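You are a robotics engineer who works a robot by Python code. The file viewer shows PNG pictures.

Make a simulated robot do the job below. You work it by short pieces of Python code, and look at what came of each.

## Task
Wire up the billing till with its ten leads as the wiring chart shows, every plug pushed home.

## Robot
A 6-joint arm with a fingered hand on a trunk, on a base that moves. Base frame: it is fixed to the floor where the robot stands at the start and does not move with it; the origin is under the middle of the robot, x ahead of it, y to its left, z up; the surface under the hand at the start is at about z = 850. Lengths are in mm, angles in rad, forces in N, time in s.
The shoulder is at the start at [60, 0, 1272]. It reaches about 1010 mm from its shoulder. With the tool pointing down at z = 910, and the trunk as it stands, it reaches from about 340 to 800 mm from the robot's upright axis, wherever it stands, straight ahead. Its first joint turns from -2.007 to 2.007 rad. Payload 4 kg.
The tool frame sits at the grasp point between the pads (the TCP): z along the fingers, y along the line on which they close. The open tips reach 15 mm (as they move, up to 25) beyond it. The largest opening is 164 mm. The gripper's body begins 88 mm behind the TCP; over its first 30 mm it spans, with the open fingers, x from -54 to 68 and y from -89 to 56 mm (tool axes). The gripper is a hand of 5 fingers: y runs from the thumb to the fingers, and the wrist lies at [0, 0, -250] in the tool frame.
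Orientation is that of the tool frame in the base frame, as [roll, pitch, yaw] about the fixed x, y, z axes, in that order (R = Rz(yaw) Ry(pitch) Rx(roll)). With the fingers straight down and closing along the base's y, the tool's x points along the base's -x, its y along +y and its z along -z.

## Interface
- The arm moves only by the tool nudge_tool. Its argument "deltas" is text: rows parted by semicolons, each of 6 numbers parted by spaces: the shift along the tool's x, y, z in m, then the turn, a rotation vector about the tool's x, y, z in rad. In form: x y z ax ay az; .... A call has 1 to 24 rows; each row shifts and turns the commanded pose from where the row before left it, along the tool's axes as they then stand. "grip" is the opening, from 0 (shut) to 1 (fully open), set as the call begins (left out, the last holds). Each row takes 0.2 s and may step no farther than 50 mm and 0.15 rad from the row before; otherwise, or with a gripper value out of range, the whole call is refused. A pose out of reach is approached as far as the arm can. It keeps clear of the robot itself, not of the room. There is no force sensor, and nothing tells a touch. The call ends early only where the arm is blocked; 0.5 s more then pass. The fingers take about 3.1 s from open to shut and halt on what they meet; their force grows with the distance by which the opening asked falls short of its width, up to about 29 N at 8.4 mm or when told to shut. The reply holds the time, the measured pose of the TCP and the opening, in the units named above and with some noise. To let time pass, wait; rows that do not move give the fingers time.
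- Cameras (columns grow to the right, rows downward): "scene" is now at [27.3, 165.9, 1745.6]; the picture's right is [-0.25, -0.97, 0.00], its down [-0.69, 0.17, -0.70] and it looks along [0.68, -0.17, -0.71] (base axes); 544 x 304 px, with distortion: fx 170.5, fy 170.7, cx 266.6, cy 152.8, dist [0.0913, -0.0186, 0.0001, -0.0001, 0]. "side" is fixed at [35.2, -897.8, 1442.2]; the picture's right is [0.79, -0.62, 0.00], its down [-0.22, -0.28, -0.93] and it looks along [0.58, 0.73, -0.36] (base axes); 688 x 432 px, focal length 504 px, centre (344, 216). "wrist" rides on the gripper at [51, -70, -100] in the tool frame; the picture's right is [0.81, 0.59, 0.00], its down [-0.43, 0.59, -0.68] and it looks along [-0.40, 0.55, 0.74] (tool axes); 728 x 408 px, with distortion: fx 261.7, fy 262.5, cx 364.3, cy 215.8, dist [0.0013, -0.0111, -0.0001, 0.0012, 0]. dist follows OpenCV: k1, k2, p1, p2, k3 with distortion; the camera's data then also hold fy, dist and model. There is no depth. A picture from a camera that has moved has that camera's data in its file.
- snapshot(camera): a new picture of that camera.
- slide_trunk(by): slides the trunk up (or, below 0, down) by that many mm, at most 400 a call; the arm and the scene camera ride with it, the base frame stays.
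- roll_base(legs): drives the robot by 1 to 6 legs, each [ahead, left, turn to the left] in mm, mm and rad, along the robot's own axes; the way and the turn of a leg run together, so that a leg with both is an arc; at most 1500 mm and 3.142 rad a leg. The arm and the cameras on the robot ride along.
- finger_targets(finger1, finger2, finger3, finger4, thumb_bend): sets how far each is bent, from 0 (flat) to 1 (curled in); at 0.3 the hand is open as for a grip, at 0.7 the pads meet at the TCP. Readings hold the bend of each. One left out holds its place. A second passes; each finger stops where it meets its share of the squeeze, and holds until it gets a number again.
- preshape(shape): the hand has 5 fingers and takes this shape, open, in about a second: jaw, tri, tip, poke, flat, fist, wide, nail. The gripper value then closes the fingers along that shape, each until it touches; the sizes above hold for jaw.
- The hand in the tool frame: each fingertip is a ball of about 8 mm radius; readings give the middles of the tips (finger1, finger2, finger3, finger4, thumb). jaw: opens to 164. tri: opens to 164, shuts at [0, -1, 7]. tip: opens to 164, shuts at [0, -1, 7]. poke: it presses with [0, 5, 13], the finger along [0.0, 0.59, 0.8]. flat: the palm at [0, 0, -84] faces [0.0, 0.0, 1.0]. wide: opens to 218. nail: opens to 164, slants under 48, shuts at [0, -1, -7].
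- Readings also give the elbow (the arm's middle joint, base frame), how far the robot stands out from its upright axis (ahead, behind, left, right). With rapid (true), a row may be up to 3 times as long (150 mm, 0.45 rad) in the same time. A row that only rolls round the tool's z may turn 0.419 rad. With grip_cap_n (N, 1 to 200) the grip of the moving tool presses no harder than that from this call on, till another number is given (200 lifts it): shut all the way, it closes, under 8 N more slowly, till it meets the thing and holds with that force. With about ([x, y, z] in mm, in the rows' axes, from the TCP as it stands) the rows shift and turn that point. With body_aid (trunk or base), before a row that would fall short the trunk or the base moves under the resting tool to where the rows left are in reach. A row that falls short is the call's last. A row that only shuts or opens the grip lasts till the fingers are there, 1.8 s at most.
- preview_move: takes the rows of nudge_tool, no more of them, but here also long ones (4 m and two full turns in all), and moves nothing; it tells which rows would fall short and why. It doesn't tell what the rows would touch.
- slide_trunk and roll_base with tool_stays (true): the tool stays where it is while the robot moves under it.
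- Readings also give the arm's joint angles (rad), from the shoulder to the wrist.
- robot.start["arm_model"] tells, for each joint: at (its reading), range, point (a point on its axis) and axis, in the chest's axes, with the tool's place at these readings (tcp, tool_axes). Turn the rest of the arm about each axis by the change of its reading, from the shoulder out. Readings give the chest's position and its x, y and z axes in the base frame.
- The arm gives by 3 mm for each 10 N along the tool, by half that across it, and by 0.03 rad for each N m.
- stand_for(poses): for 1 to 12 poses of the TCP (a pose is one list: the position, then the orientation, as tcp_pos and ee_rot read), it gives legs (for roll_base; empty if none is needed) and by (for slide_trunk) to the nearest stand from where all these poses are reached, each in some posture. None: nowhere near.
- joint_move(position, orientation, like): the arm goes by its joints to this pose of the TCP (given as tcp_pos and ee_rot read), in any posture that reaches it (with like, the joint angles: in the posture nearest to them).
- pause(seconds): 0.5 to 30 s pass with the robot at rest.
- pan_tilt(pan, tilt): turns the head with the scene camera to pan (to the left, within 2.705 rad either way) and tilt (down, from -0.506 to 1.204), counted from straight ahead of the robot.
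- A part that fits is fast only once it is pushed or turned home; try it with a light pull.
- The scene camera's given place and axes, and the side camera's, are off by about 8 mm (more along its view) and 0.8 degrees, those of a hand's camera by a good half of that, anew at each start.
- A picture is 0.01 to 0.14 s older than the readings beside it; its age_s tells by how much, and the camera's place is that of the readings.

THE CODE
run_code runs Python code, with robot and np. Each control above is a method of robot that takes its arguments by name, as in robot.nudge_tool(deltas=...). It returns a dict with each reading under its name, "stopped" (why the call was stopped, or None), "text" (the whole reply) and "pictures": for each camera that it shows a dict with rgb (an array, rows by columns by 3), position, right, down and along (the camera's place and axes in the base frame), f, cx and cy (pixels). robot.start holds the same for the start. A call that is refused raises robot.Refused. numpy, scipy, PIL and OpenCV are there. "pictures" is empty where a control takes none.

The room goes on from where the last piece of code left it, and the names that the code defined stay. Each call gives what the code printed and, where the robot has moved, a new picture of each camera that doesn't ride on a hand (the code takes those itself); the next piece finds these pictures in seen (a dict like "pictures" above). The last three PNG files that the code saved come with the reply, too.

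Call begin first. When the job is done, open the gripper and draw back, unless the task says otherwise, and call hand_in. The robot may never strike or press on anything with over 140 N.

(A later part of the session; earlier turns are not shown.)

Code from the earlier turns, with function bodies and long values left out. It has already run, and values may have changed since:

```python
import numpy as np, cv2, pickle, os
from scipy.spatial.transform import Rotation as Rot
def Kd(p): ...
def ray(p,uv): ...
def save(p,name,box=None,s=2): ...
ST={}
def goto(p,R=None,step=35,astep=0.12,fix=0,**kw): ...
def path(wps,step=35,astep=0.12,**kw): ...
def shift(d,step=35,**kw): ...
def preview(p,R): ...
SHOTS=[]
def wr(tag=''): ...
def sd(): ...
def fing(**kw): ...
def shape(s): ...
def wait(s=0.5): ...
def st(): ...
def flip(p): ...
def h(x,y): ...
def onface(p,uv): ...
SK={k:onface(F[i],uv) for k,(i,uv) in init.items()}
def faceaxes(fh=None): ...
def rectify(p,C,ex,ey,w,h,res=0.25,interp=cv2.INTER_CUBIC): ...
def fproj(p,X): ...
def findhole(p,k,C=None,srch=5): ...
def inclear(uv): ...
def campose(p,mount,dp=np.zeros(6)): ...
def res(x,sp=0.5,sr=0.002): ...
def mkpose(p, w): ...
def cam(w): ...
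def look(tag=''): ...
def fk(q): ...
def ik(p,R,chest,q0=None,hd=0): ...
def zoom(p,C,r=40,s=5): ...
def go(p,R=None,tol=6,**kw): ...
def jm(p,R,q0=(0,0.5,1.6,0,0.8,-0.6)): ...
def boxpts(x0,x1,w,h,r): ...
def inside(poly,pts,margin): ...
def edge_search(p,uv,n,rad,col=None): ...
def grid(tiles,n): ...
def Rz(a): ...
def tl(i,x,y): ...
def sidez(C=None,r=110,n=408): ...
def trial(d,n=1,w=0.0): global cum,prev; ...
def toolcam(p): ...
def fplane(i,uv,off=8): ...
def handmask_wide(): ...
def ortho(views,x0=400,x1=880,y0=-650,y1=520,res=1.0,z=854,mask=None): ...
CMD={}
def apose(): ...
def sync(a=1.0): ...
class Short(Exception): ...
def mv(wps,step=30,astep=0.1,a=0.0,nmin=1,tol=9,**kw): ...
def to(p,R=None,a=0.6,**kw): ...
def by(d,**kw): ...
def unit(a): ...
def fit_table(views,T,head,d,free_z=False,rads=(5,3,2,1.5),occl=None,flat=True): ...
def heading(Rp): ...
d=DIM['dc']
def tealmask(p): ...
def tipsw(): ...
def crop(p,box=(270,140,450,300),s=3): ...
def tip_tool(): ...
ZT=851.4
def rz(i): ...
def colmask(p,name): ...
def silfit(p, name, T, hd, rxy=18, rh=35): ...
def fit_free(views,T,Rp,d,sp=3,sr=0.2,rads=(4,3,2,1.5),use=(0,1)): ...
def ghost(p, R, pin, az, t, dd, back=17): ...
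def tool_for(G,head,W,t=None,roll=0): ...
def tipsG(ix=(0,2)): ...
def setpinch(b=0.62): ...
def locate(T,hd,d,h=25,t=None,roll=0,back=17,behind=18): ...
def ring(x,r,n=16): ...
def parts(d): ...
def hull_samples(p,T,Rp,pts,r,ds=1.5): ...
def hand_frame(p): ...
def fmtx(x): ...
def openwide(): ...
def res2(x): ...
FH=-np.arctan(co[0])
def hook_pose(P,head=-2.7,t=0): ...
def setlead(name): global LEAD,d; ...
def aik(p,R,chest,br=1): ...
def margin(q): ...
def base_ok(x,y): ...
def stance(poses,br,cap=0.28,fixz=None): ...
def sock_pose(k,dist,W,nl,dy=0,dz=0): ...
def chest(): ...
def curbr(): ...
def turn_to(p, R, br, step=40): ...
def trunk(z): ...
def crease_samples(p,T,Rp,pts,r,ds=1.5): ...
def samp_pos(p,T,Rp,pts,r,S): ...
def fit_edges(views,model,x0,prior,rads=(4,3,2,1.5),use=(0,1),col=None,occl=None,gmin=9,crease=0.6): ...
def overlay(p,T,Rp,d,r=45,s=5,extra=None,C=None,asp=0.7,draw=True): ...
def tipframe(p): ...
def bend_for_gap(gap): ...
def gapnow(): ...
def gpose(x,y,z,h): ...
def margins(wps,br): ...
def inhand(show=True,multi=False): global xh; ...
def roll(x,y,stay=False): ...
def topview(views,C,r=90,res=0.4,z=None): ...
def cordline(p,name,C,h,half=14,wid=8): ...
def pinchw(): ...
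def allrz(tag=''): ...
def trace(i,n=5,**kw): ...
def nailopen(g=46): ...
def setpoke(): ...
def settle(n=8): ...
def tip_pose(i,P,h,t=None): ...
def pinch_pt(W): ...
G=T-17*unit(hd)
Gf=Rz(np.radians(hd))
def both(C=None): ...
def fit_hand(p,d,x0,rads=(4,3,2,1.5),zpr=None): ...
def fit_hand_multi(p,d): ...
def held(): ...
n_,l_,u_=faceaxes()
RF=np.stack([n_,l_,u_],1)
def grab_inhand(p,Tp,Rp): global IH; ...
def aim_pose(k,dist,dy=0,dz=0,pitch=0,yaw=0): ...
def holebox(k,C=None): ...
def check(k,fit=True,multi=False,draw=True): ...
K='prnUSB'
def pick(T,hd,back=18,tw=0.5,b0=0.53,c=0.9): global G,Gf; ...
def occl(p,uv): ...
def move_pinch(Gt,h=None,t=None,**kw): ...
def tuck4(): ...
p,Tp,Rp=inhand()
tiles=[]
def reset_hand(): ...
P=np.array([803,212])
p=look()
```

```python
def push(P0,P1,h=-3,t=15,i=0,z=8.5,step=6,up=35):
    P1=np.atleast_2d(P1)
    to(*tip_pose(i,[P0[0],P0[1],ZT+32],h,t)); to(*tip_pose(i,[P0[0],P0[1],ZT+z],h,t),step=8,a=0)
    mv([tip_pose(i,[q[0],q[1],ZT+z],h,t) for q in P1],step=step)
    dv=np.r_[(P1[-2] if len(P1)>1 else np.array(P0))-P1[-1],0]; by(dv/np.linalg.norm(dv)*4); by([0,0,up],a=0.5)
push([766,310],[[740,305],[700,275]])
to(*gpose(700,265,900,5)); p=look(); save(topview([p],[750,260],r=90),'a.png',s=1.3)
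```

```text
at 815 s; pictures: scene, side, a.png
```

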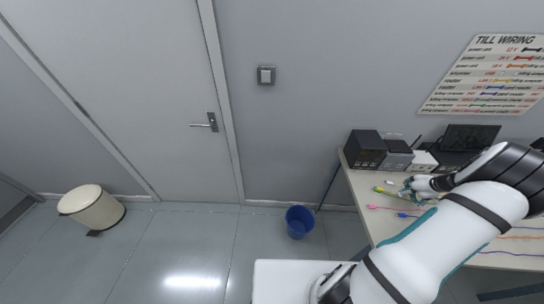

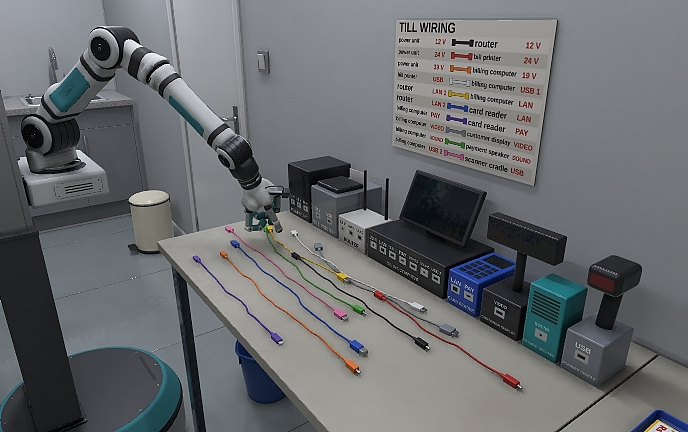

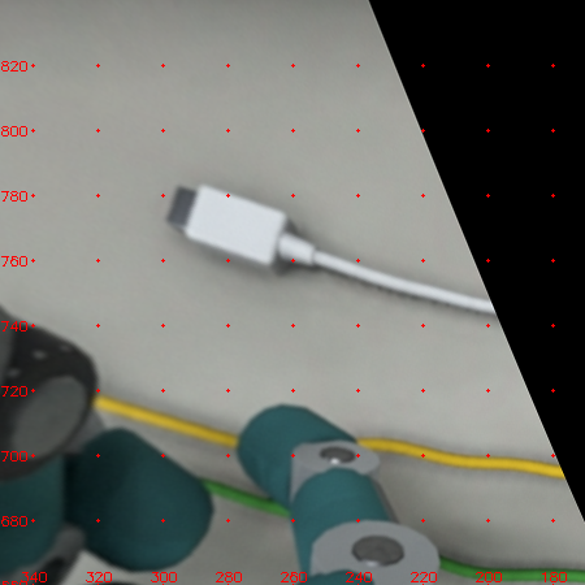

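```python
push([790,264],[[755,262]])
to(*gpose(715,245,915,40)); fing(finger3=0.55); settle(); fing(finger1=0.61,finger3=0.61); settle(); allrz()
to(*gpose(730,235,895,75)); p=look(); save(topview([p],[750,270],r=70),'a.png',s=1.3)
```

```text
829.8 fingers [0.61, 0.76, 0.61, 0.86, 1.0] [(26.7, -0.5, 6.8), (27.1, -0.4, -30.6), (27.3, -0.2, 6.5), (-14.4, 0.5, -18.7), (-28.0, 0.1, -40.2)]
MOVE ENDED EARLY ['out of reach, approached as far as the arm can: row 6 (row 6: joint 5 at its end (1 is at the shoulder); short by 3.0 mm and 0.052 rad)'] [0.962, 1.161, 0.0, 0.806, 0.394, 1.408, 1.557]
Traceback (most recent call last):
  File "code77", line 4, in <module>
    to(*gpose(730,235,895,75)); p=look(); save(topview([p],[750,270],r=70),'a.png',s=1.3)
    ~~^^^^^^^^^^^^^^^^^^^^^^^^
Short
at 831 s; pictures: scene, side
```

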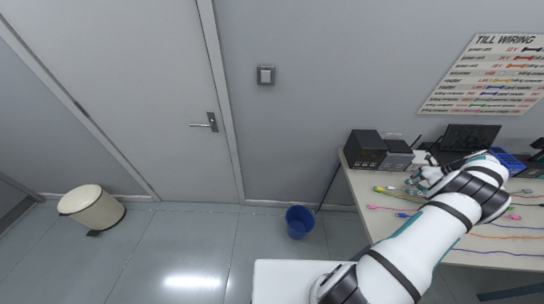

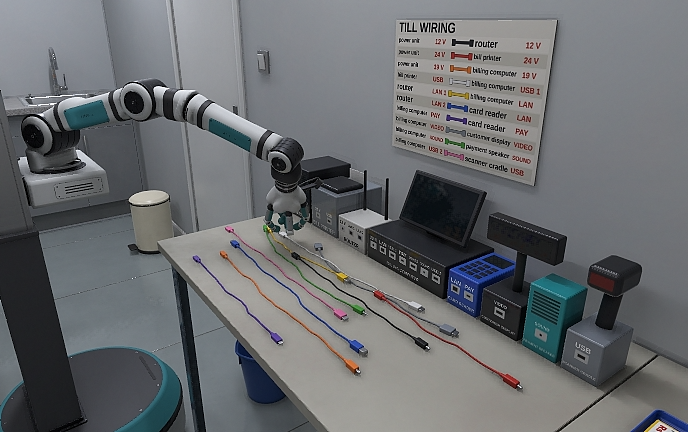

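```python
p=look(); save(topview([p],[750,270],r=70),'a.png',s=1.3)
def sock_pose(k,dist,W,nl,dy=0,dz=0):
    G=SK[k]-n_*(dist+nl+18)+l_*dy+u_*(3+dz); return tool_for(G,np.degrees(FH),W)
def base_ok(x,y):
    edge=380+0.046*y
    if y<-255 or x<-150: return False
    if x>edge-225 and y<735: return False
    if np.hypot(x-470,y-470)<365 or np.hypot(x-385,y+590)<365: return False
    return x<=260
def stance(poses,br,cap=0.28,zs=(1000,1065,1130,1200,1270,1340)):
    bx,by_,_=ST['robot x, y, heading']; cz=ST['chest position'][2]; best=(-99,)
    for x in [bx]+list(range(-100,261,20)):
        for y in [by_]+list(range(-250,1001,25)):
            if not base_ok(x,y) and not (x==bx and y==by_): continue
            for z in (cz,)+tuple(zs):
                m=9
                for p,R in poses:
                    m=min(m,margin(aik(p,R,np.array([x+2.5,y+1.5,z]),br)))
                    if min(m,cap)<best[0]: break
                s=min(m,cap)-5e-5*np.hypot(x-bx,y-by_)-(0.02+5e-5*abs(z-cz) if z!=cz else 0)-(0.03 if (x,y)!=(bx,by_) else 0)
                if s>best[0]: best=(s,round(float(m),2),x,y,z)
    return best[1:]
for hh in (70,80,90): print(hh,stance([gpose(742,268,860,hh),gpose(738,250,890,hh),sock_pose(K,-9,16,9),sock_pose(K,30,16,9)],2))
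```

```text
70 (0.22, 120, 575, 1270)
80 (0.22, 120, 575, 1270)
90 (0.13, 100, 550, 1270)
at 831 s; pictures: a.png
```

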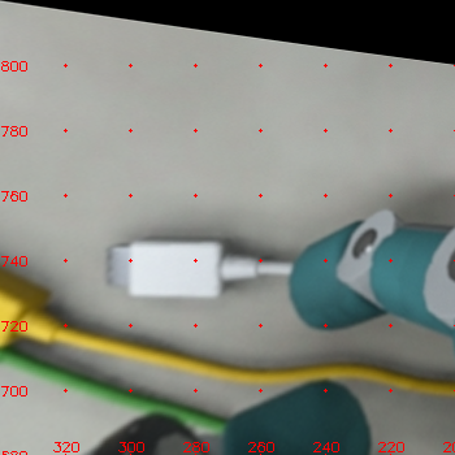

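```python
to(*gpose(725,250,905,60)); roll(110,660,True); roll(110,570,True); trunk(1270)
T,hd,p,Rp=locate(np.array([737,299,856.]),90,d); tiles=[overlay(p,T,Rp,d,r=35)]
def b_for_r(r): return 0.7-(r-8.3)/212
def pick(T,hd,back=18,over=1.5,gap=9,hold=2.0):
    global G,Gf
    G=T-back*unit(hd); G[2]=ZT+8; Gf=Rz(np.radians(hd)); W=d['W']
    b=bend_for_gap(W+gap); fing(finger1=b,finger3=b)
    to(*tool_for(G+[0,0,16],hd,W),a=0.5,step=15); to(*tool_for(G+[0,0,5],hd,W),a=0.5,step=6); e=np.mean(tipsG(),0)
    to(*tool_for(G+[0,0,-over]+Gf@[0,-0.5*e[1],0],hd,W),a=0,nmin=2); print(' down',tipsG(),round(gapnow(),1))
    rc=(W/2+6)/0.951; c=b_for_r(rc-6)
    for k in range(6):
        fing(finger1=c,finger3=c); tg=tipsG(); print(' shut',round(c,3),tg,rz(0),rz(2),round(gapnow(),1))
        if gapnow()<W+12.8 and max(tg[0][2],tg[1][2])<1.3: break
    return rc
rc=pick(T,hd); inhand(multi=True)
by([0,0,6],step=1.5); print(' up',tipsG(),rz(0),rz(2),round(gapnow(),1)); inhand()
c=b_for_r(rc-3); fing(finger1=c,finger3=c); print(' ease',round(c,3),tipsG(),rz(0),rz(2),round(gapnow(),1)); inhand()
save(np.hstack(tiles),'a.png',s=1)
```

```text
base [111.5, 657.1, -0.004] tcp [725.2, 249.6, 913.5] q [0.785, 1.07, 0.0, 0.96, 0.456, 1.274, 1.761] []
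base [109.8, 575.7, 0.003] tcp [725.0, 254.4, 913.8] q [0.693, 0.888, 0.0, 1.297, 0.503, 1.1, 1.759] []
chest [ 110.8  573.8 1268.5] []
fit [737.5 296.8 856.2] 88.9 113 0.3
 down [[-1.9, -22.4, 1.1], [-2.8, 20.7, -0.4]] 43.2
 shut 0.697 [[1.1, -18.0, 0.2], [1.4, 15.0, -0.3]] (17.2, -1.5, 8.2) (16.6, 1.3, 8.6) 33.0
 shut 0.697 [[0.6, -16.5, 1.3], [1.6, 13.6, 1.7]] (15.5, -1.4, 9.5) (14.9, 2.3, 9.5) 30.0
 shut 0.697 [[0.2, -15.3, 2.0], [1.6, 12.9, 1.8]] (14.2, -1.2, 8.8) (14.3, 2.3, 9.4) 28.2
 shut 0.697 [[0.8, -13.1, 1.6], [1.0, 12.8, 2.0]] (13.4, 0.5, 8.2) (14.0, -0.0, 7.9) 25.9
 shut 0.697 [[2.7, -16.0, 2.2], [2.2, 12.4, 3.1]] (14.4, -2.8, 8.6) (13.8, 2.5, 7.5) 28.4
 shut 0.697 [[0.7, -14.6, 1.0], [1.6, 11.8, 1.0]] (14.3, 1.0, 7.8) (13.9, -0.4, 8.0) 26.5
inhand [19.4 -0.1 -4.2  3.2  4.6  2.3] n 71 0.25 tip(tool) [-10.8 -12.9  25.7] rpy [ 3.1  4.7 90.9] tips roll,yaw,gap [ 0.3 -1.5] 26.5
 up [[-3.5, -14.5, 1.5], [-2.1, 11.7, 3.4]] (16.2, 5.6, 8.7) (14.6, -4.1, 7.5) 26.4
inhand [19.4 -0.1 -3.7  3.8  5.8  1.5] n 71 0.23 tip(tool) [-7.6 -9.8 26. ] rpy [ 3.8  5.9 90.2] tips roll,yaw,gap [ 4.2 -2.6] 26.4
 ease 0.683 [[-3.0, -14.6, 2.1], [-2.3, 13.2, 1.5]] (16.2, 5.6, 8.7) (16.5, -5.2, 9.4) 27.8
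inhand [18.7 -0.2 -4.2  3.5  3.8  3. ] n 68 0.24 tip(tool) [-8.  -8.2 26.2] rpy [ 3.4  3.9 91.6] tips roll,yaw,gap [-1.1 -1.1] 27.8
at 854 s; pictures: scene, side, a.png
```

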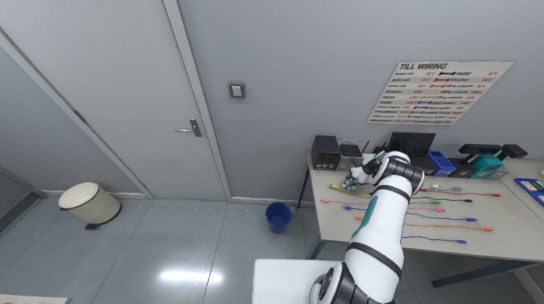

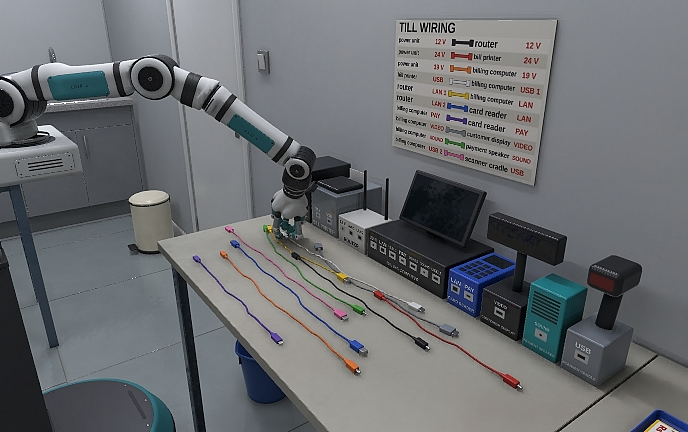

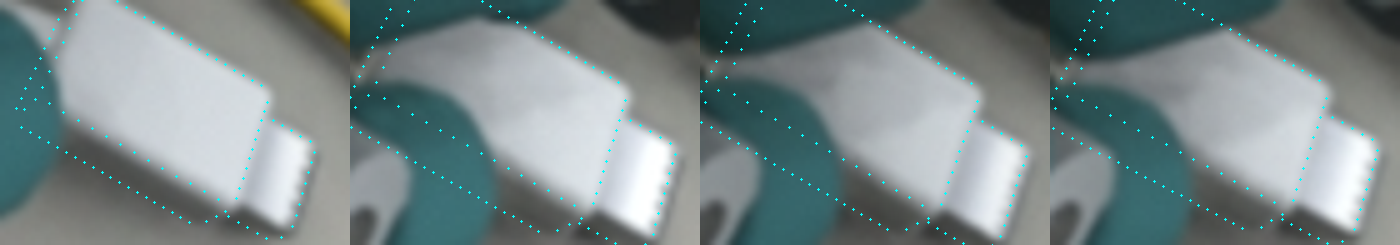

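```python
by([0,0,-2]); fing(finger1=0.6,finger3=0.6); by([0,-10,50]); reset_hand()
TILT=21; PZ=-4.0
def locate(T,hd,h=32,back=18,behind=22):
    G=T-(back+behind)*unit(hd); G[2]=ZT+8
    to(*tool_for(G+[0,0,h],hd,d['W'])); p=look()
    T,Rp,inf=fit_table([p],T,hd,d,occl=occl); print('fit',T.round(1),round(heading(Rp),1),inf['n'],round(inf['rms'],2)); return T,heading(Rp),p,Rp
T,hd,p,Rp=locate(T,hd); tiles=[overlay(p,T,Rp,d,r=35)]
save(np.hstack([topview([p],T,r=49)]+tiles),'a.png',s=1.3)
```

```text
fit [739.1 297.7 856.2] 86.3 138 0.29
at 864 s; pictures: scene, side, a.png
```

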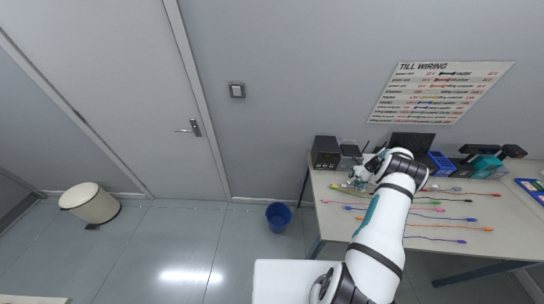

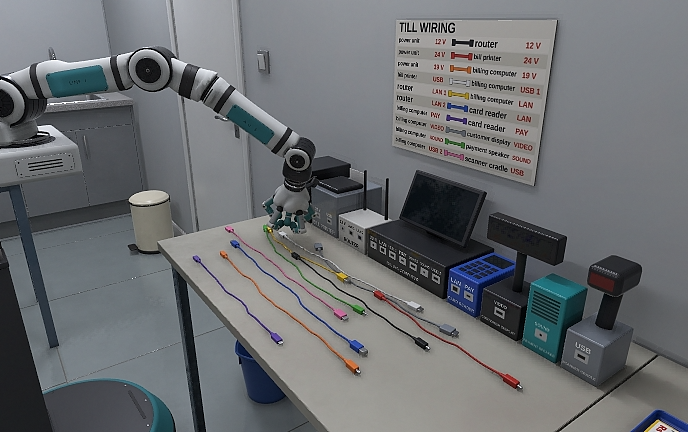

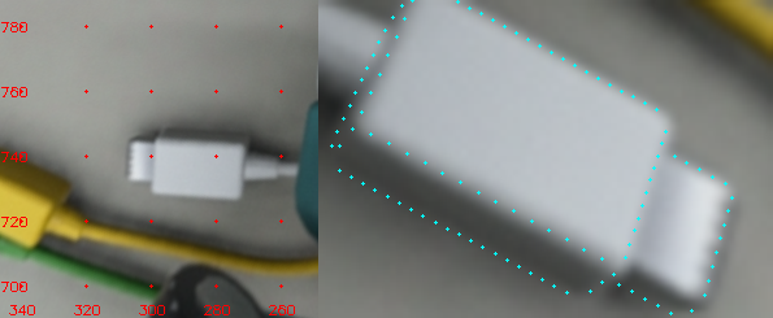

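```python
def pick(T,hd,back=19,tw=0.5,b0=0.545,c=0.9,f4=0.88):
    global G,Gf
    G=T-back*unit(hd); G[2]=ZT+8; Gf=Rz(np.radians(hd)); W=d['W']; k4={} if f4 is None else dict(finger4=f4)
    to(*tool_for(G+[0,0,18],hd,W),a=0.5,step=15); to(*tool_for(G+[0,0,5],hd,W),a=0.5,step=6); to(*tool_for(G,hd,W),a=0)
    fing(finger1=b0,finger3=b0,**k4)
    if tw: wait(tw)
    s1=(rz(0),rz(2),rz(3)); fing(finger1=c,finger3=c,**k4); print(' start',s1); print(' shut',tipsG(),rz(0),rz(2),'f4',rz(3),round(gapnow(),1))
pick(T,hd); tiles=[]
wait(.5); print(tipsG(),rz(0),rz(2),'f4',rz(3),round(gapnow(),1)); inhand(multi=True)
save(np.hstack(tiles+[sidez(G,r=25,n=245)]),'a.png',s=1.3)
```

```text
start ((21.4, -0.4, -12.6), (22.5, -0.0, -12.6), (0.7, -0.3, -21.4))
 shut [[-0.1, -13.1, 1.2], [0.1, 14.7, 2.7]] (13.7, -0.3, -1.2) (15.0, 1.4, -2.5) f4 (-14.7, 0.8, -21.2) 27.8
[[-0.1, -13.2, 1.2], [0.1, 14.6, 2.7]] (13.7, -0.3, -1.2) (15.0, 1.4, -2.5) f4 (-14.9, -0.2, -21.1) 27.8
inhand [20.7 -0.2 -4.3  2.5  3.4 -0. ] n 64 0.29 tip(tool) [-13.1 -16.6  14.1] rpy [ 2.6  3.8 86.3] tips roll,yaw,gap [ 3.  -0.2] 27.8
at 870 s; pictures: scene, side, a.png
```

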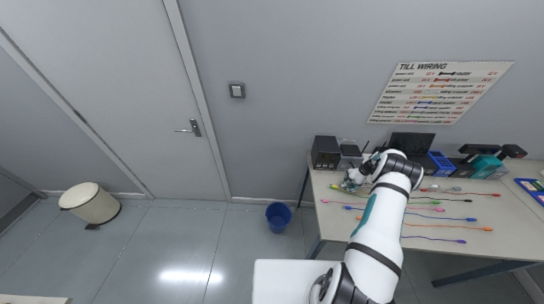

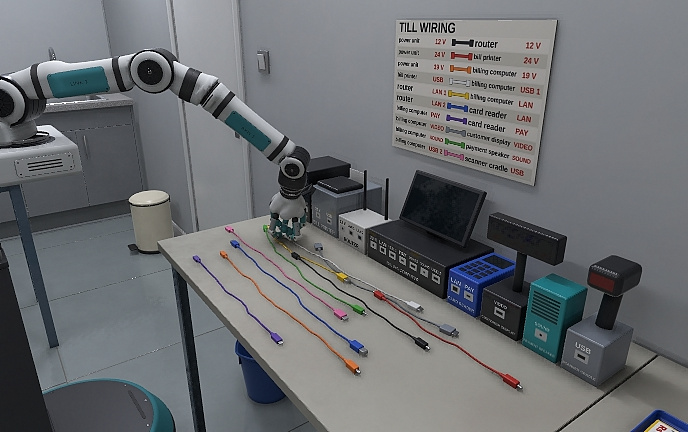

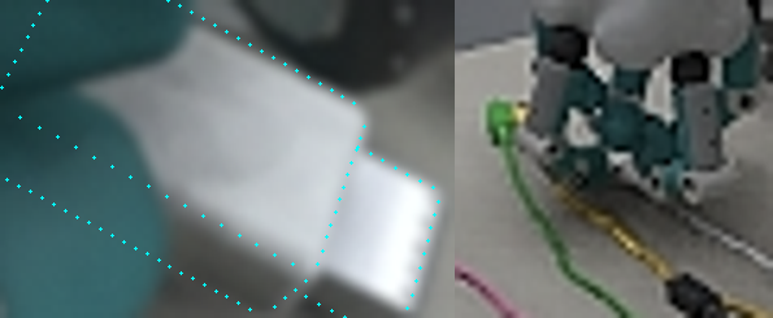

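```python
fing(finger1=0.55,finger3=0.55); by([0,-10,50]); reset_hand()
TILT=15; PZ=-4.0
T,hd,p,Rp=locate(T,hd); im0=topview([p],T,r=49)
pick(T,hd); tiles=[]
wait(.5); print(tipsG(),rz(0),rz(2),'f4',rz(3),round(gapnow(),1)); inhand(multi=True)
save(np.hstack([im0]+tiles+[sidez(G,r=25,n=245)]),'a.png',s=1.3)
```

```text
fit [738.7 299.9 856.2] 86.7 142 0.27
 start ((23.3, -0.3, -10.8), (22.4, 0.0, -11.8), (0.0, -0.6, -20.8))
 shut [[0.3, -14.8, 3.0], [1.4, 13.9, 2.5]] (14.3, -0.1, -3.1) (15.4, 1.4, -2.4) f4 (-14.7, 1.1, -20.3) 28.7
[[0.3, -14.8, 3.2], [1.4, 14.0, 2.8]] (14.3, -0.1, -3.1) (15.4, 1.4, -2.4) f4 (-14.7, 1.1, -20.3) 28.7
inhand [20.  -0.2 -5.8  1.6  7.1  1.6] n 58 0.21 tip(tool) [-13.1 -15.6  13.4] rpy [ 1.7  7.2 88.4] tips roll,yaw,gap [-0.9 -2.2] 28.7
at 886 s; pictures: scene, side, a.png
```

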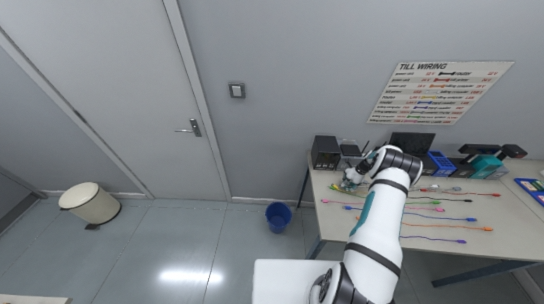

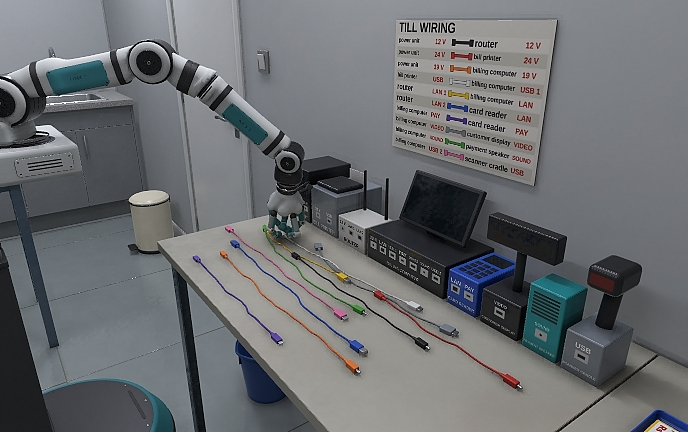

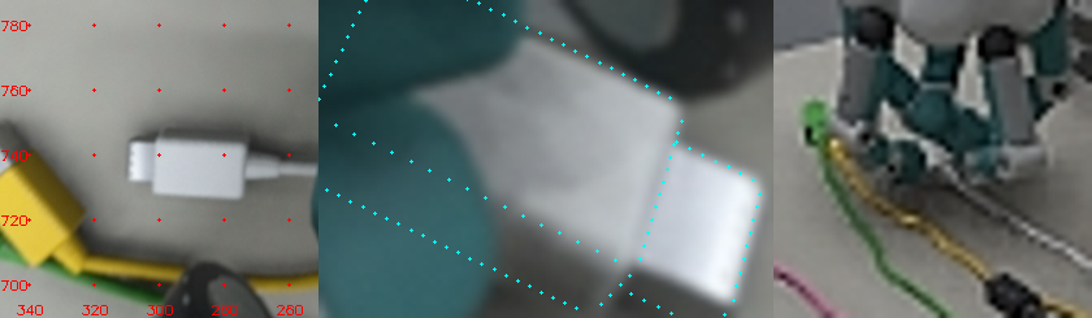

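```python
print(CMD['p'],apose()[0],ST['joint angles']); allrz()
for i in (-6,-5,-4,-3,-2,-1): print(SHOTS[i]['tcp'])
p=look(); save(np.hstack([crop(p,box=(240,100,480,300),s=3),sidez(G+[0,0,15],r=35,n=600)]),'a.png',s=1)
```

```text
[737.974 286.583 856.769] [739.052 286.182 860.715] [0.56, 1.22, 0.0, 1.11, 0.279, 0.956, 1.517]
 886.2 fingers [0.71, 0.76, 0.71, 0.87, 1.0] [(14.3, -0.1, -3.1), (27.1, -0.4, -30.6), (15.4, 1.4, -2.4), (-14.7, 1.1, -20.3), (-28.0, -0.8, -41.9)]
[737.7 280.6 873.1]
[738.  280.8 873.5]
[737.3 262.8 887.4]
[738.4 281.6 860.2]
[735.6 262.  888. ]
[737.7 285.1 860.2]
at 886 s; pictures: a.png
```

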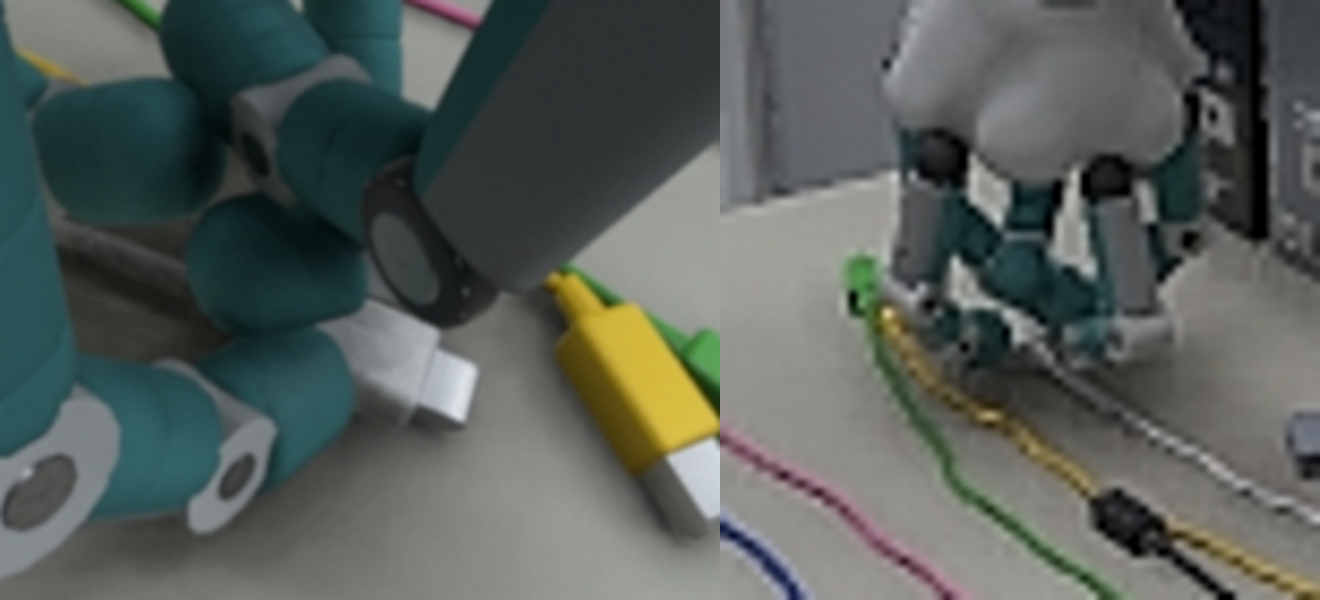

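```python
def pick(T,hd,back=19,zsw=-6.0,b0=0.53,c=0.9,f4=0.88):
    global G,Gf
    G=T-back*unit(hd); G[2]=ZT+8; Gf=Rz(np.radians(hd)); W=d['W']; k4={} if f4 is None else dict(finger4=f4)
    to(*tool_for(G+[0,0,18],hd,W),a=0.5,step=15); to(*tool_for(G+[0,0,5],hd,W),a=0.5,step=6); to(*tool_for(G,hd,W),a=0); ez=apose()[0][2]-CMD['p'][2]
    fing(finger1=b0,finger3=b0,**k4); z1=(rz(0)[2]+rz(2)[2])/2
    wait(float(np.clip((zsw-z1)/15,0.5,1.2)))
    s1=(rz(0),rz(2),rz(3)); fing(finger1=c,finger3=c,**k4); print(' ez',round(ez,1),'z1',z1,'start',s1); print(' shut',tipsG(),rz(0),rz(2),'f4',rz(3),round(gapnow(),1),'ez',round(apose()[0][2]-CMD['p'][2],1))
fing(finger1=0.55,finger3=0.55); by([0,-10,50]); reset_hand()
TILT=16; PZ=-5.0
T,hd,p,Rp=locate(T,hd); im0=topview([p],T,r=49)
pick(T,hd); tiles=[]
wait(.5); print(tipsG(),rz(0),rz(2),'f4',rz(3),round(gapnow(),1)); inhand(multi=True)
save(np.hstack([im0]+tiles+[sidez(G,r=25,n=245)]),'a.png',s=1.3)
```

```text
fit [738.9 300.  856.2] 86.4 142 0.27
 ez 0.1 z1 -18.65 start ((27.0, -1.0, -5.9), (27.5, 0.1, -6.6), (-5.4, 0.7, -20.7))
 shut [[-1.1, -16.3, -1.9], [0.3, 12.8, -2.4]] (16.2, 0.3, -3.0) (14.3, 0.3, -2.2) f4 (-14.1, 0.4, -22.0) 29.1 ez 0.1
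[[-1.2, -16.2, -2.1], [0.2, 12.8, -2.7]] (16.2, 0.3, -3.0) (14.3, 0.3, -2.2) f4 (-14.6, -0.5, -21.2) 29.1
inhand [20.9  0.1 -1.1  3.3  7.3  2.6] n 65 0.25 tip(tool) [-13.4 -17.3  10. ] rpy [ 3.   7.7 89. ] tips roll,yaw,gap [-0.9 -2.7] 29.1
at 902 s; pictures: scene, side, a.png
```

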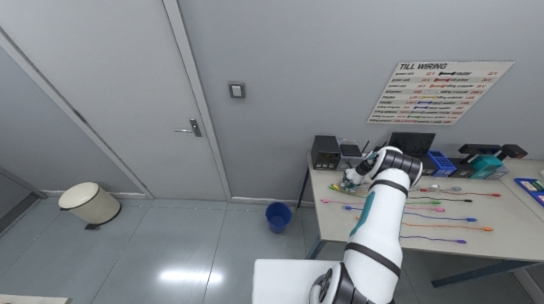

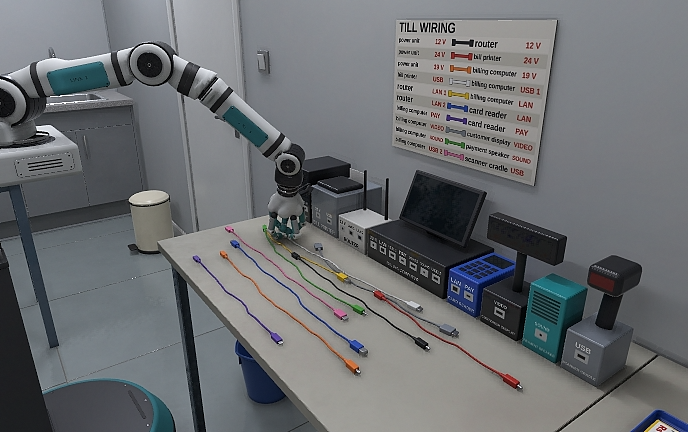

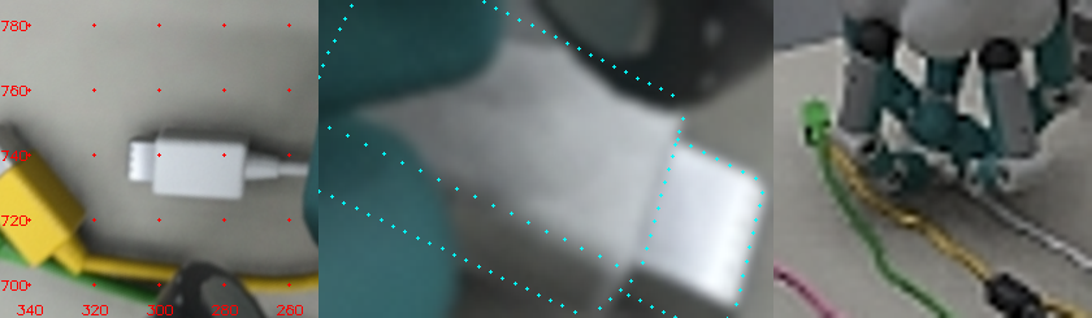

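```python
REF={}
def set_ref(T,hd):
    p=look(); best=None
    for da in (-1.5,0,1.5):
        for dl in (-2,0,2):
            T1,R1,inf=fit_table([p],T+da*unit(hd)+dl*unit(hd+90),hd,d,occl=occl,rads=(3,2,1.5)); sc=escore(p,T1,R1,inf)
            if best is None or sc>best[0]: best=(sc,T1,R1,inf)
    _,T1,R1,inf=best; O,Rg,ro,ya,gap=tipframe(p)
    x=np.r_[(T1-O)@R1,Rot.from_matrix(Rg.T@R1).as_euler('xyz')]
    REF.update(x=x,O=(O-p['tcp'])@p['R'],ro=ro,ya=ya,tips=p['tips'].copy(),p=p); print('ref',fmtx(x),'n',inf['n'],round(inf['rms'],2),'tips roll,yaw',np.degrees([ro,ya]).round(1))
    REF['cur']=np.r_[np.zeros(3),x[3:]]; tiles.append(overlay(p,T1,R1,d,r=35)); grab_inhand(p,T1,R1); return p,T1,R1
def escore(p,T1,R1,inf): return sum((w*np.exp(-(((samp_pos(p,T1,R1,*parts(d)[k],S)-m)*S[:,3:5]).sum(1)/.6)**2)).sum() for _,k,S,m,w in inf['M'])
def track(p,use=(0,1),rads=(3,2,1.5),multi=False,occ=None):
    O,Rg,ro,ya,gap=tipframe(p); O0=p['tcp']+p['R']@REF['O']; dO=(O-O0)@Rg; x0=REF['x']
    moved=np.abs(p['tips']-REF['tips'])[[0,2]].max()>0.05
    pr=np.r_[dO,x0[3]+0.5*(ro-REF['ro']),x0[4],x0[5]+0.7*(ya-REF['ya'])]; sig=np.array([1.5,0.6,0.6,.05,.12,.035]) if moved else np.array([1.0,0.4,0.4,.04,.1,.025])
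    def model(x,p_):
        Rp=Rg@Rot.from_euler('xyz',x[3:]).as_matrix(); return O0+Rg@x[:3]+Rp@x0[:3],Rp,d
    best=None; starts=[REF['cur'],pr]+([pr+[a,0,0,0,b,0] for a in(-3,0,3) for b in (-.2,-.1,.1,.2)] if multi else [])
    for s0 in starts:
        x,inf=fit_edges([p],model,s0,lambda x:(x-pr)/sig,rads=rads,occl=occl if occ is None else occ,use=use); sc=escore(p,*model(x,p)[:2],inf)
        if best is None or sc>best[0]: best=(sc,x,inf)
    sc,x,inf=best; REF['cur']=x; return x,model(x,p)[:2],inf,dO
def inhand(show=True,multi=False,**kw):
    p=look(); x,(Tp,Rp),inf,dO=track(p,multi=multi,**kw); tip=Tp+Rp@[d['nl'],0,0]; tf=tipframe(p)
    print('inhand',fmtx(x),'dO',dO.round(1),'n',inf['n'],round(inf['rms'],2),'tip(tool)',((tip-p['tcp'])@p['R']).round(1),'tips r,y,gap',np.degrees(tf[2:4]).round(1),round(tf[4],1))
    if show: tiles.append(overlay(p,Tp,Rp,d,r=35,s=5))
    return p,Tp,Rp
tiles=[]; set_ref(T,hd); print(IH[0])
by([0,0,8],step=2); inhand(); by([-5,-5,25],step=8); p,Tp,Rp=inhand()
save(np.hstack(tiles),'a.png',s=1.3)
```

```text
ref [19.8 -1.2 -0.9  0.1 -0.2  0. ] n 61 0.31 tips roll,yaw [-0.9 -2.7]
[-11.538 -19.205   5.936]
inhand [ 0.2 -0.3 -0.4  0.3  1.1  0.5] dO [ 0.3 -0.3 -0.2] n 79 0.24 tip(tool) [-11.4 -19.1   7. ] tips r,y,gap [ 2.2 -0.9] 27.2
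inhand [ 0.3  0.2 -0.   2.5  1.4 -0.7] dO [ 0.3 -0.3 -0.2] n 79 0.26 tip(tool) [-11.4 -19.2   6.9] tips r,y,gap [ 2.2 -0.9] 27.2
at 905 s; pictures: scene, side, a.png
```

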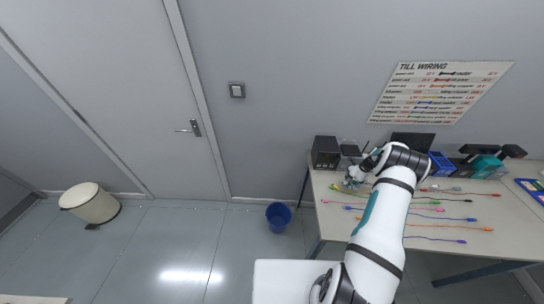

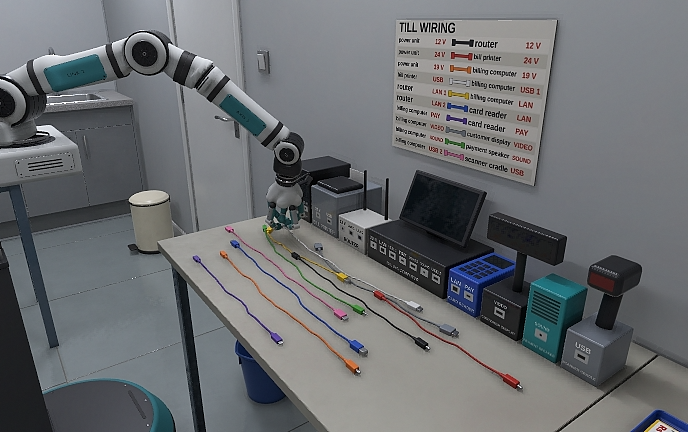

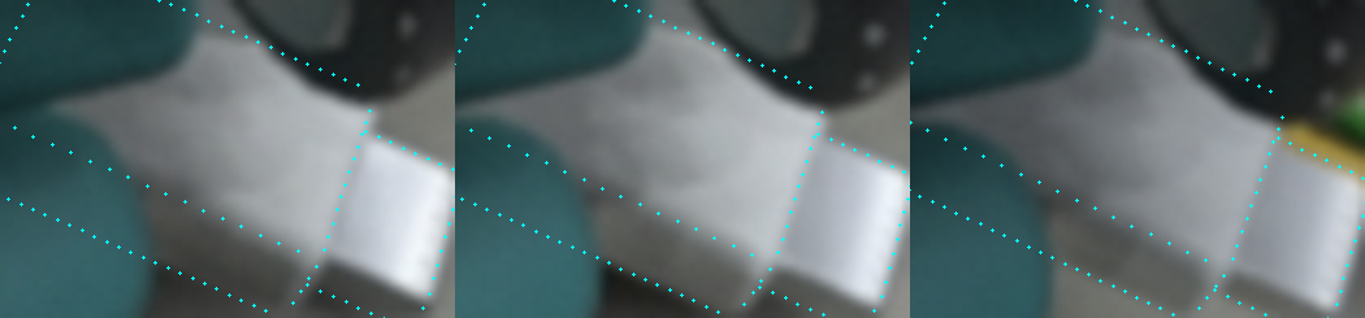

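```python
import inspect
import types
def holeoff(p,k):
    uv,sc,P=findhole(p,k)
    return (None,0) if P is None else (((P-SK[k])@RF).round(2),round(sc,2))
tiles=[]
sync(); print(held(), pinchw().round(1))
p,Tp,Rp=inhand(); grab_inhand(p,Tp,Rp)
wps=[gpose(725,276,915,86),gpose(725,250,915,45),gpose(730,215,912,-2.7),aim_pose(K,40,0,8,pitch=-7),aim_pose(K,10,0,0,pitch=-7),aim_pose(K,-8,0,0,pitch=-3)]
print(margins(wps,2))
for w in wps[3:]: print(w[0].round(1), np.degrees(np.arccos(-w[1][2,2])).round(1))
save(np.hstack(tiles),'a.png')
```

```text
27.2 [735.  277.5 889.6]
inhand [ 0.3  0.2 -0.   2.5  1.6 -0.6] dO [ 0.3 -0.3 -0.2] n 79 0.27 tip(tool) [-11.4 -19.2   7. ] tips r,y,gap [ 2.2 -0.9] 27.2
[0.39, 0.48, 0.07, 0.18, 0.16, -0.05]
[786.9 211.1 900.5] 24.7
[816.9 209.7 892.5] 24.7
[834.7 208.9 894.1] 20.7
at 905 s; pictures: a.png
```

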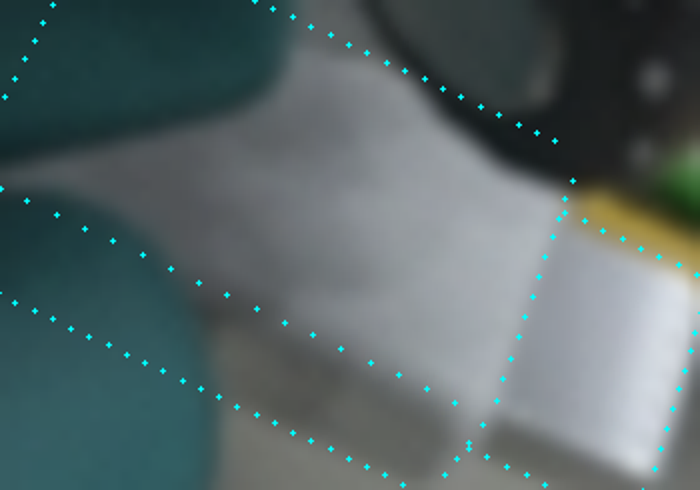

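```python
for w in wps: print(aik(w[0],w[1],chest(),2).round(2))
ps=[aim_pose(K,50,0,8,pitch=-7),aim_pose(K,10,0,0,pitch=-7),aim_pose(K,-8,0,0,pitch=-7),aim_pose(K,-8,0,0,pitch=0),aim_pose(K,10,0,0,pitch=0)]
print(stance(ps,2)); print(stance(ps,1)); print(stance(ps+[gpose(725,250,915,45),gpose(725,276,915,86)],2))
print(robot.start['arm_model'])
```

```text
[0.58 1.1  1.21 0.29 0.99 1.51]
[0.62 1.03 1.35 0.41 0.76 2.06]
[0.62 0.99 1.44 0.32 0.5  2.93]
[0.59 1.06 1.37 0.54 0.37 2.73]
[0.57 1.14 1.24 0.46 0.41 2.84]
[0.55 1.2  1.08 0.27 0.54 3.05]
(0.24, 260, 775, 1200)
(0.29, 109.8, -125, 1268.3)
(0.2, 260, 775, 1268.3)
{'at': [-0.24644, 0.07732, 0.0, 1.83923, 0.0, 1.22505, -1.32453], 'range': [[-1.95477, 1.95477], [-0.31416, 2.70526], [0.0, 0.0], [0.03491, 2.56563], [-2.86234, 2.86234], [-1.41372, 1.41372], [-3.00197, 3.00197]], 'point': [[58.9, -1.4, -99.6], [58.8, -1.5, 0.4], [66.6, 0.4, 105.9], [122.6, 14.2, 349.2], [253.4, 47.2, 342.1], [504.3, 110.4, 249.3], [504.4, 110.4, 179.3]], 'axis': [[0.001, 0.0012, -1.0], [-0.2439, 0.9698, 0.0009], [0.0, 0.0, 0.0], [-0.2439, 0.9698, 0.0009], [0.9127, 0.2299, -0.3377], [-0.2439, 0.9698, 0.0009], [0.001, 0.0012, -1.0]], 'slides': [False, False, False, False, False, False, False], 'tcp': [504.5, 110.7, -0.7], 'tool_axes': [[-1.0, -0.0002, -0.001], [-0.0002, 1.0, 0.0012], [0.001, 0.0012, -1.0]]}
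at 905 s; pictures: none, as the robot has not moved
```

```python
allp=[(CMD['p'],CMD['R']),gpose(725,276,915,86),gpose(725,250,915,45),gpose(730,215,912,-2.7)]+ps
for x,y,z in [(110,576,1268),(150,650,1268),(180,700,1268),(220,740,1268),(260,775,1268),(200,720,1220),(260,775,1200)]:
    print(x,y,z,base_ok(x,y),[round(float(margin(aik(p_,R_,np.array([x+2.5,y+1.5,z]),2))),2) for p_,R_ in allp])
```

```text
110 576 1268 True [0.36, 0.39, 0.48, 0.07, 0.17, 0.16, 0.1, -0.12, -0.08]
150 650 1268 True [0.31, 0.34, 0.43, 0.21, 0.26, 0.31, 0.25, 0.03, 0.07]
180 700 1268 True [0.27, 0.29, 0.38, 0.3, 0.34, 0.33, 0.28, 0.12, 0.16]
220 740 1268 True [0.26, 0.27, 0.36, 0.38, 0.39, 0.32, 0.27, 0.2, 0.25]
260 775 1268 True [0.25, 0.25, 0.34, 0.4, 0.4, 0.31, 0.27, 0.2, 0.25]
200 720 1220 False [0.25, 0.23, 0.4, 0.31, 0.42, 0.36, 0.31, 0.15, 0.19]
260 775 1200 True [0.2, 0.17, 0.36, 0.42, 0.43, 0.35, 0.31, 0.24, 0.29]
at 905 s; pictures: none, as the robot has not moved
```

```python
print(base_ok(190,730),base_ok(160,700),base_ok(130,640))
tiles=[]
move_pinch([725,270,915],86,step=5,a=0.7); print(held())
move_pinch([722,250,915],45,step=8,a=0.7); print(held())
inhand()
roll(150,690,stay=True); roll(190,730,stay=True); print(held(),pinchw().round(1))
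inhand()
save(np.hstack(tiles),'a.png')
```

```text
False True True
27.2
27.2
inhand [ 0.6  0.1 -0.   3.6  4.3  2.3] dO [ 0.3 -0.3 -0.2] n 77 0.27 tip(tool) [-12.4 -18.3   8.3] tips r,y,gap [ 2.2 -0.9] 27.2
base [147.1, 686.2, 0.002] tcp [724.7, 253.4, 913.5] q [0.803, 1.131, 0.0, 1.134, 0.356, 0.916, 1.957] []
base [191.3, 735.3, -0.001] tcp [724.7, 254.5, 913.6] q [0.892, 1.143, 0.0, 1.112, 0.344, 0.951, 1.881] []
27.2 [722.3 250.7 914.7]
inhand [ 0.4  0.  -0.2  2.9  2.7  1.7] dO [ 0.3 -0.3 -0.2] n 75 0.27 tip(tool) [-12.2 -18.6   7.6] tips r,y,gap [ 2.2 -0.9] 27.2
at 914 s; pictures: scene, side, a.png
```

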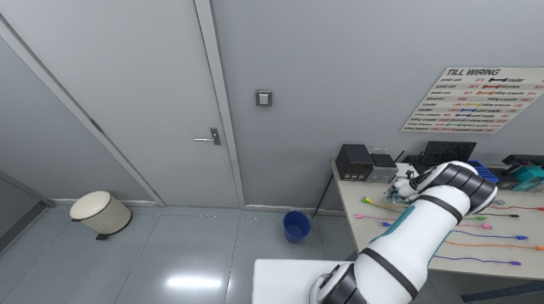

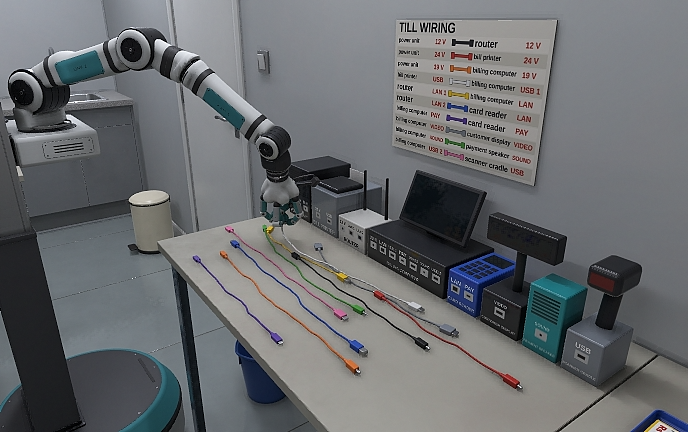

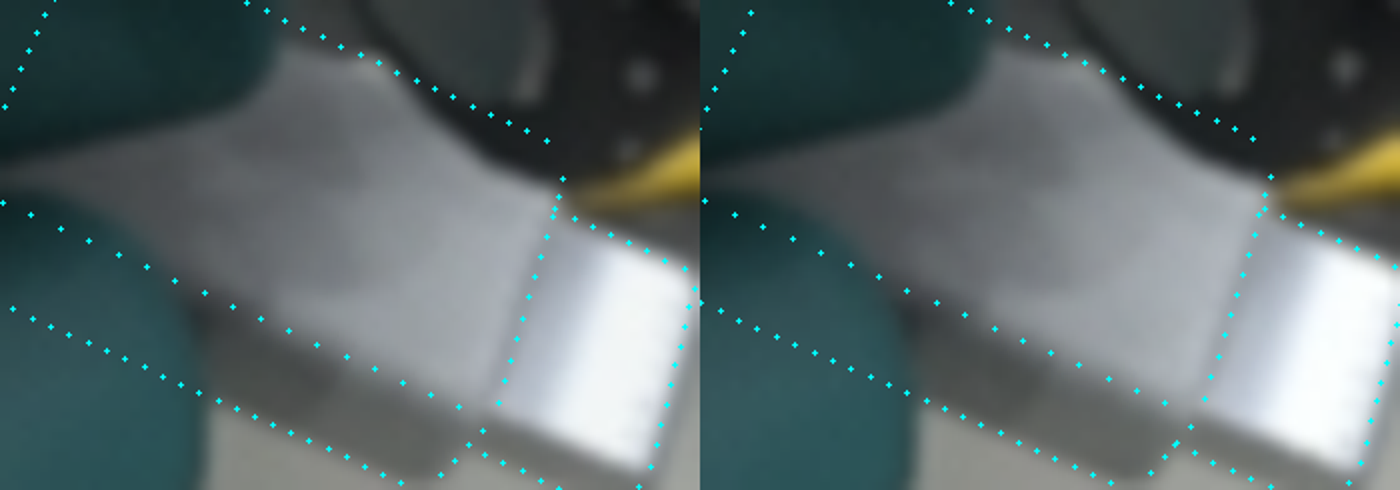

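```python
tiles=[]
move_pinch([735,215,912],-2.7,step=8,a=0.7); print(held())
p,Tp,Rp=inhand(); grab_inhand(p,Tp,Rp)
to(*aim_pose(K,40,0,4,pitch=-7),step=8,a=0.7); print(held())
p,Tp,Rp=inhand(); grab_inhand(p,Tp,Rp)
save(np.hstack(tiles),'a.png'); tiles=[]
p,Tp,Rp=check(K); print(holeoff(p,K))
save(tiles[0],'b.png'); save(p['rgb'],'c.png')
```

```text
27.8
inhand [ 0.5 -0.1 -0.  -0.2 -2.  -0.8] dO [ 0.8 -0.6 -0.2] n 81 0.29 tip(tool) [-11.5 -20.1   5.2] tips r,y,gap [2.3 1. ] 27.8
27.8
inhand [ 0.6 -0.1  0.1  0.6 -0.3 -0.4] dO [ 0.8 -0.6 -0.2] n 83 0.22 tip(tool) [-11.6 -19.9   6. ] tips r,y,gap [2.3 1. ] 27.8
inhand [ 0.6 -0.1  0.1  0.7 -0.4 -0.5] dO [ 0.8 -0.6 -0.2] n 83 0.22 tip(tool) [-11.6 -19.9   5.9] tips r,y,gap [2.3 1. ] 27.8
  tip rel socket [-38.9  -3.2   4. ] ang [ 0.8 -5.4 -0.2] cmd [-39.2  -2.1   3.7]
(array([-0.  , -0.02, -0.9 ]), 0.99)
at 918 s; pictures: scene, side, a.png, b.png, c.png
```

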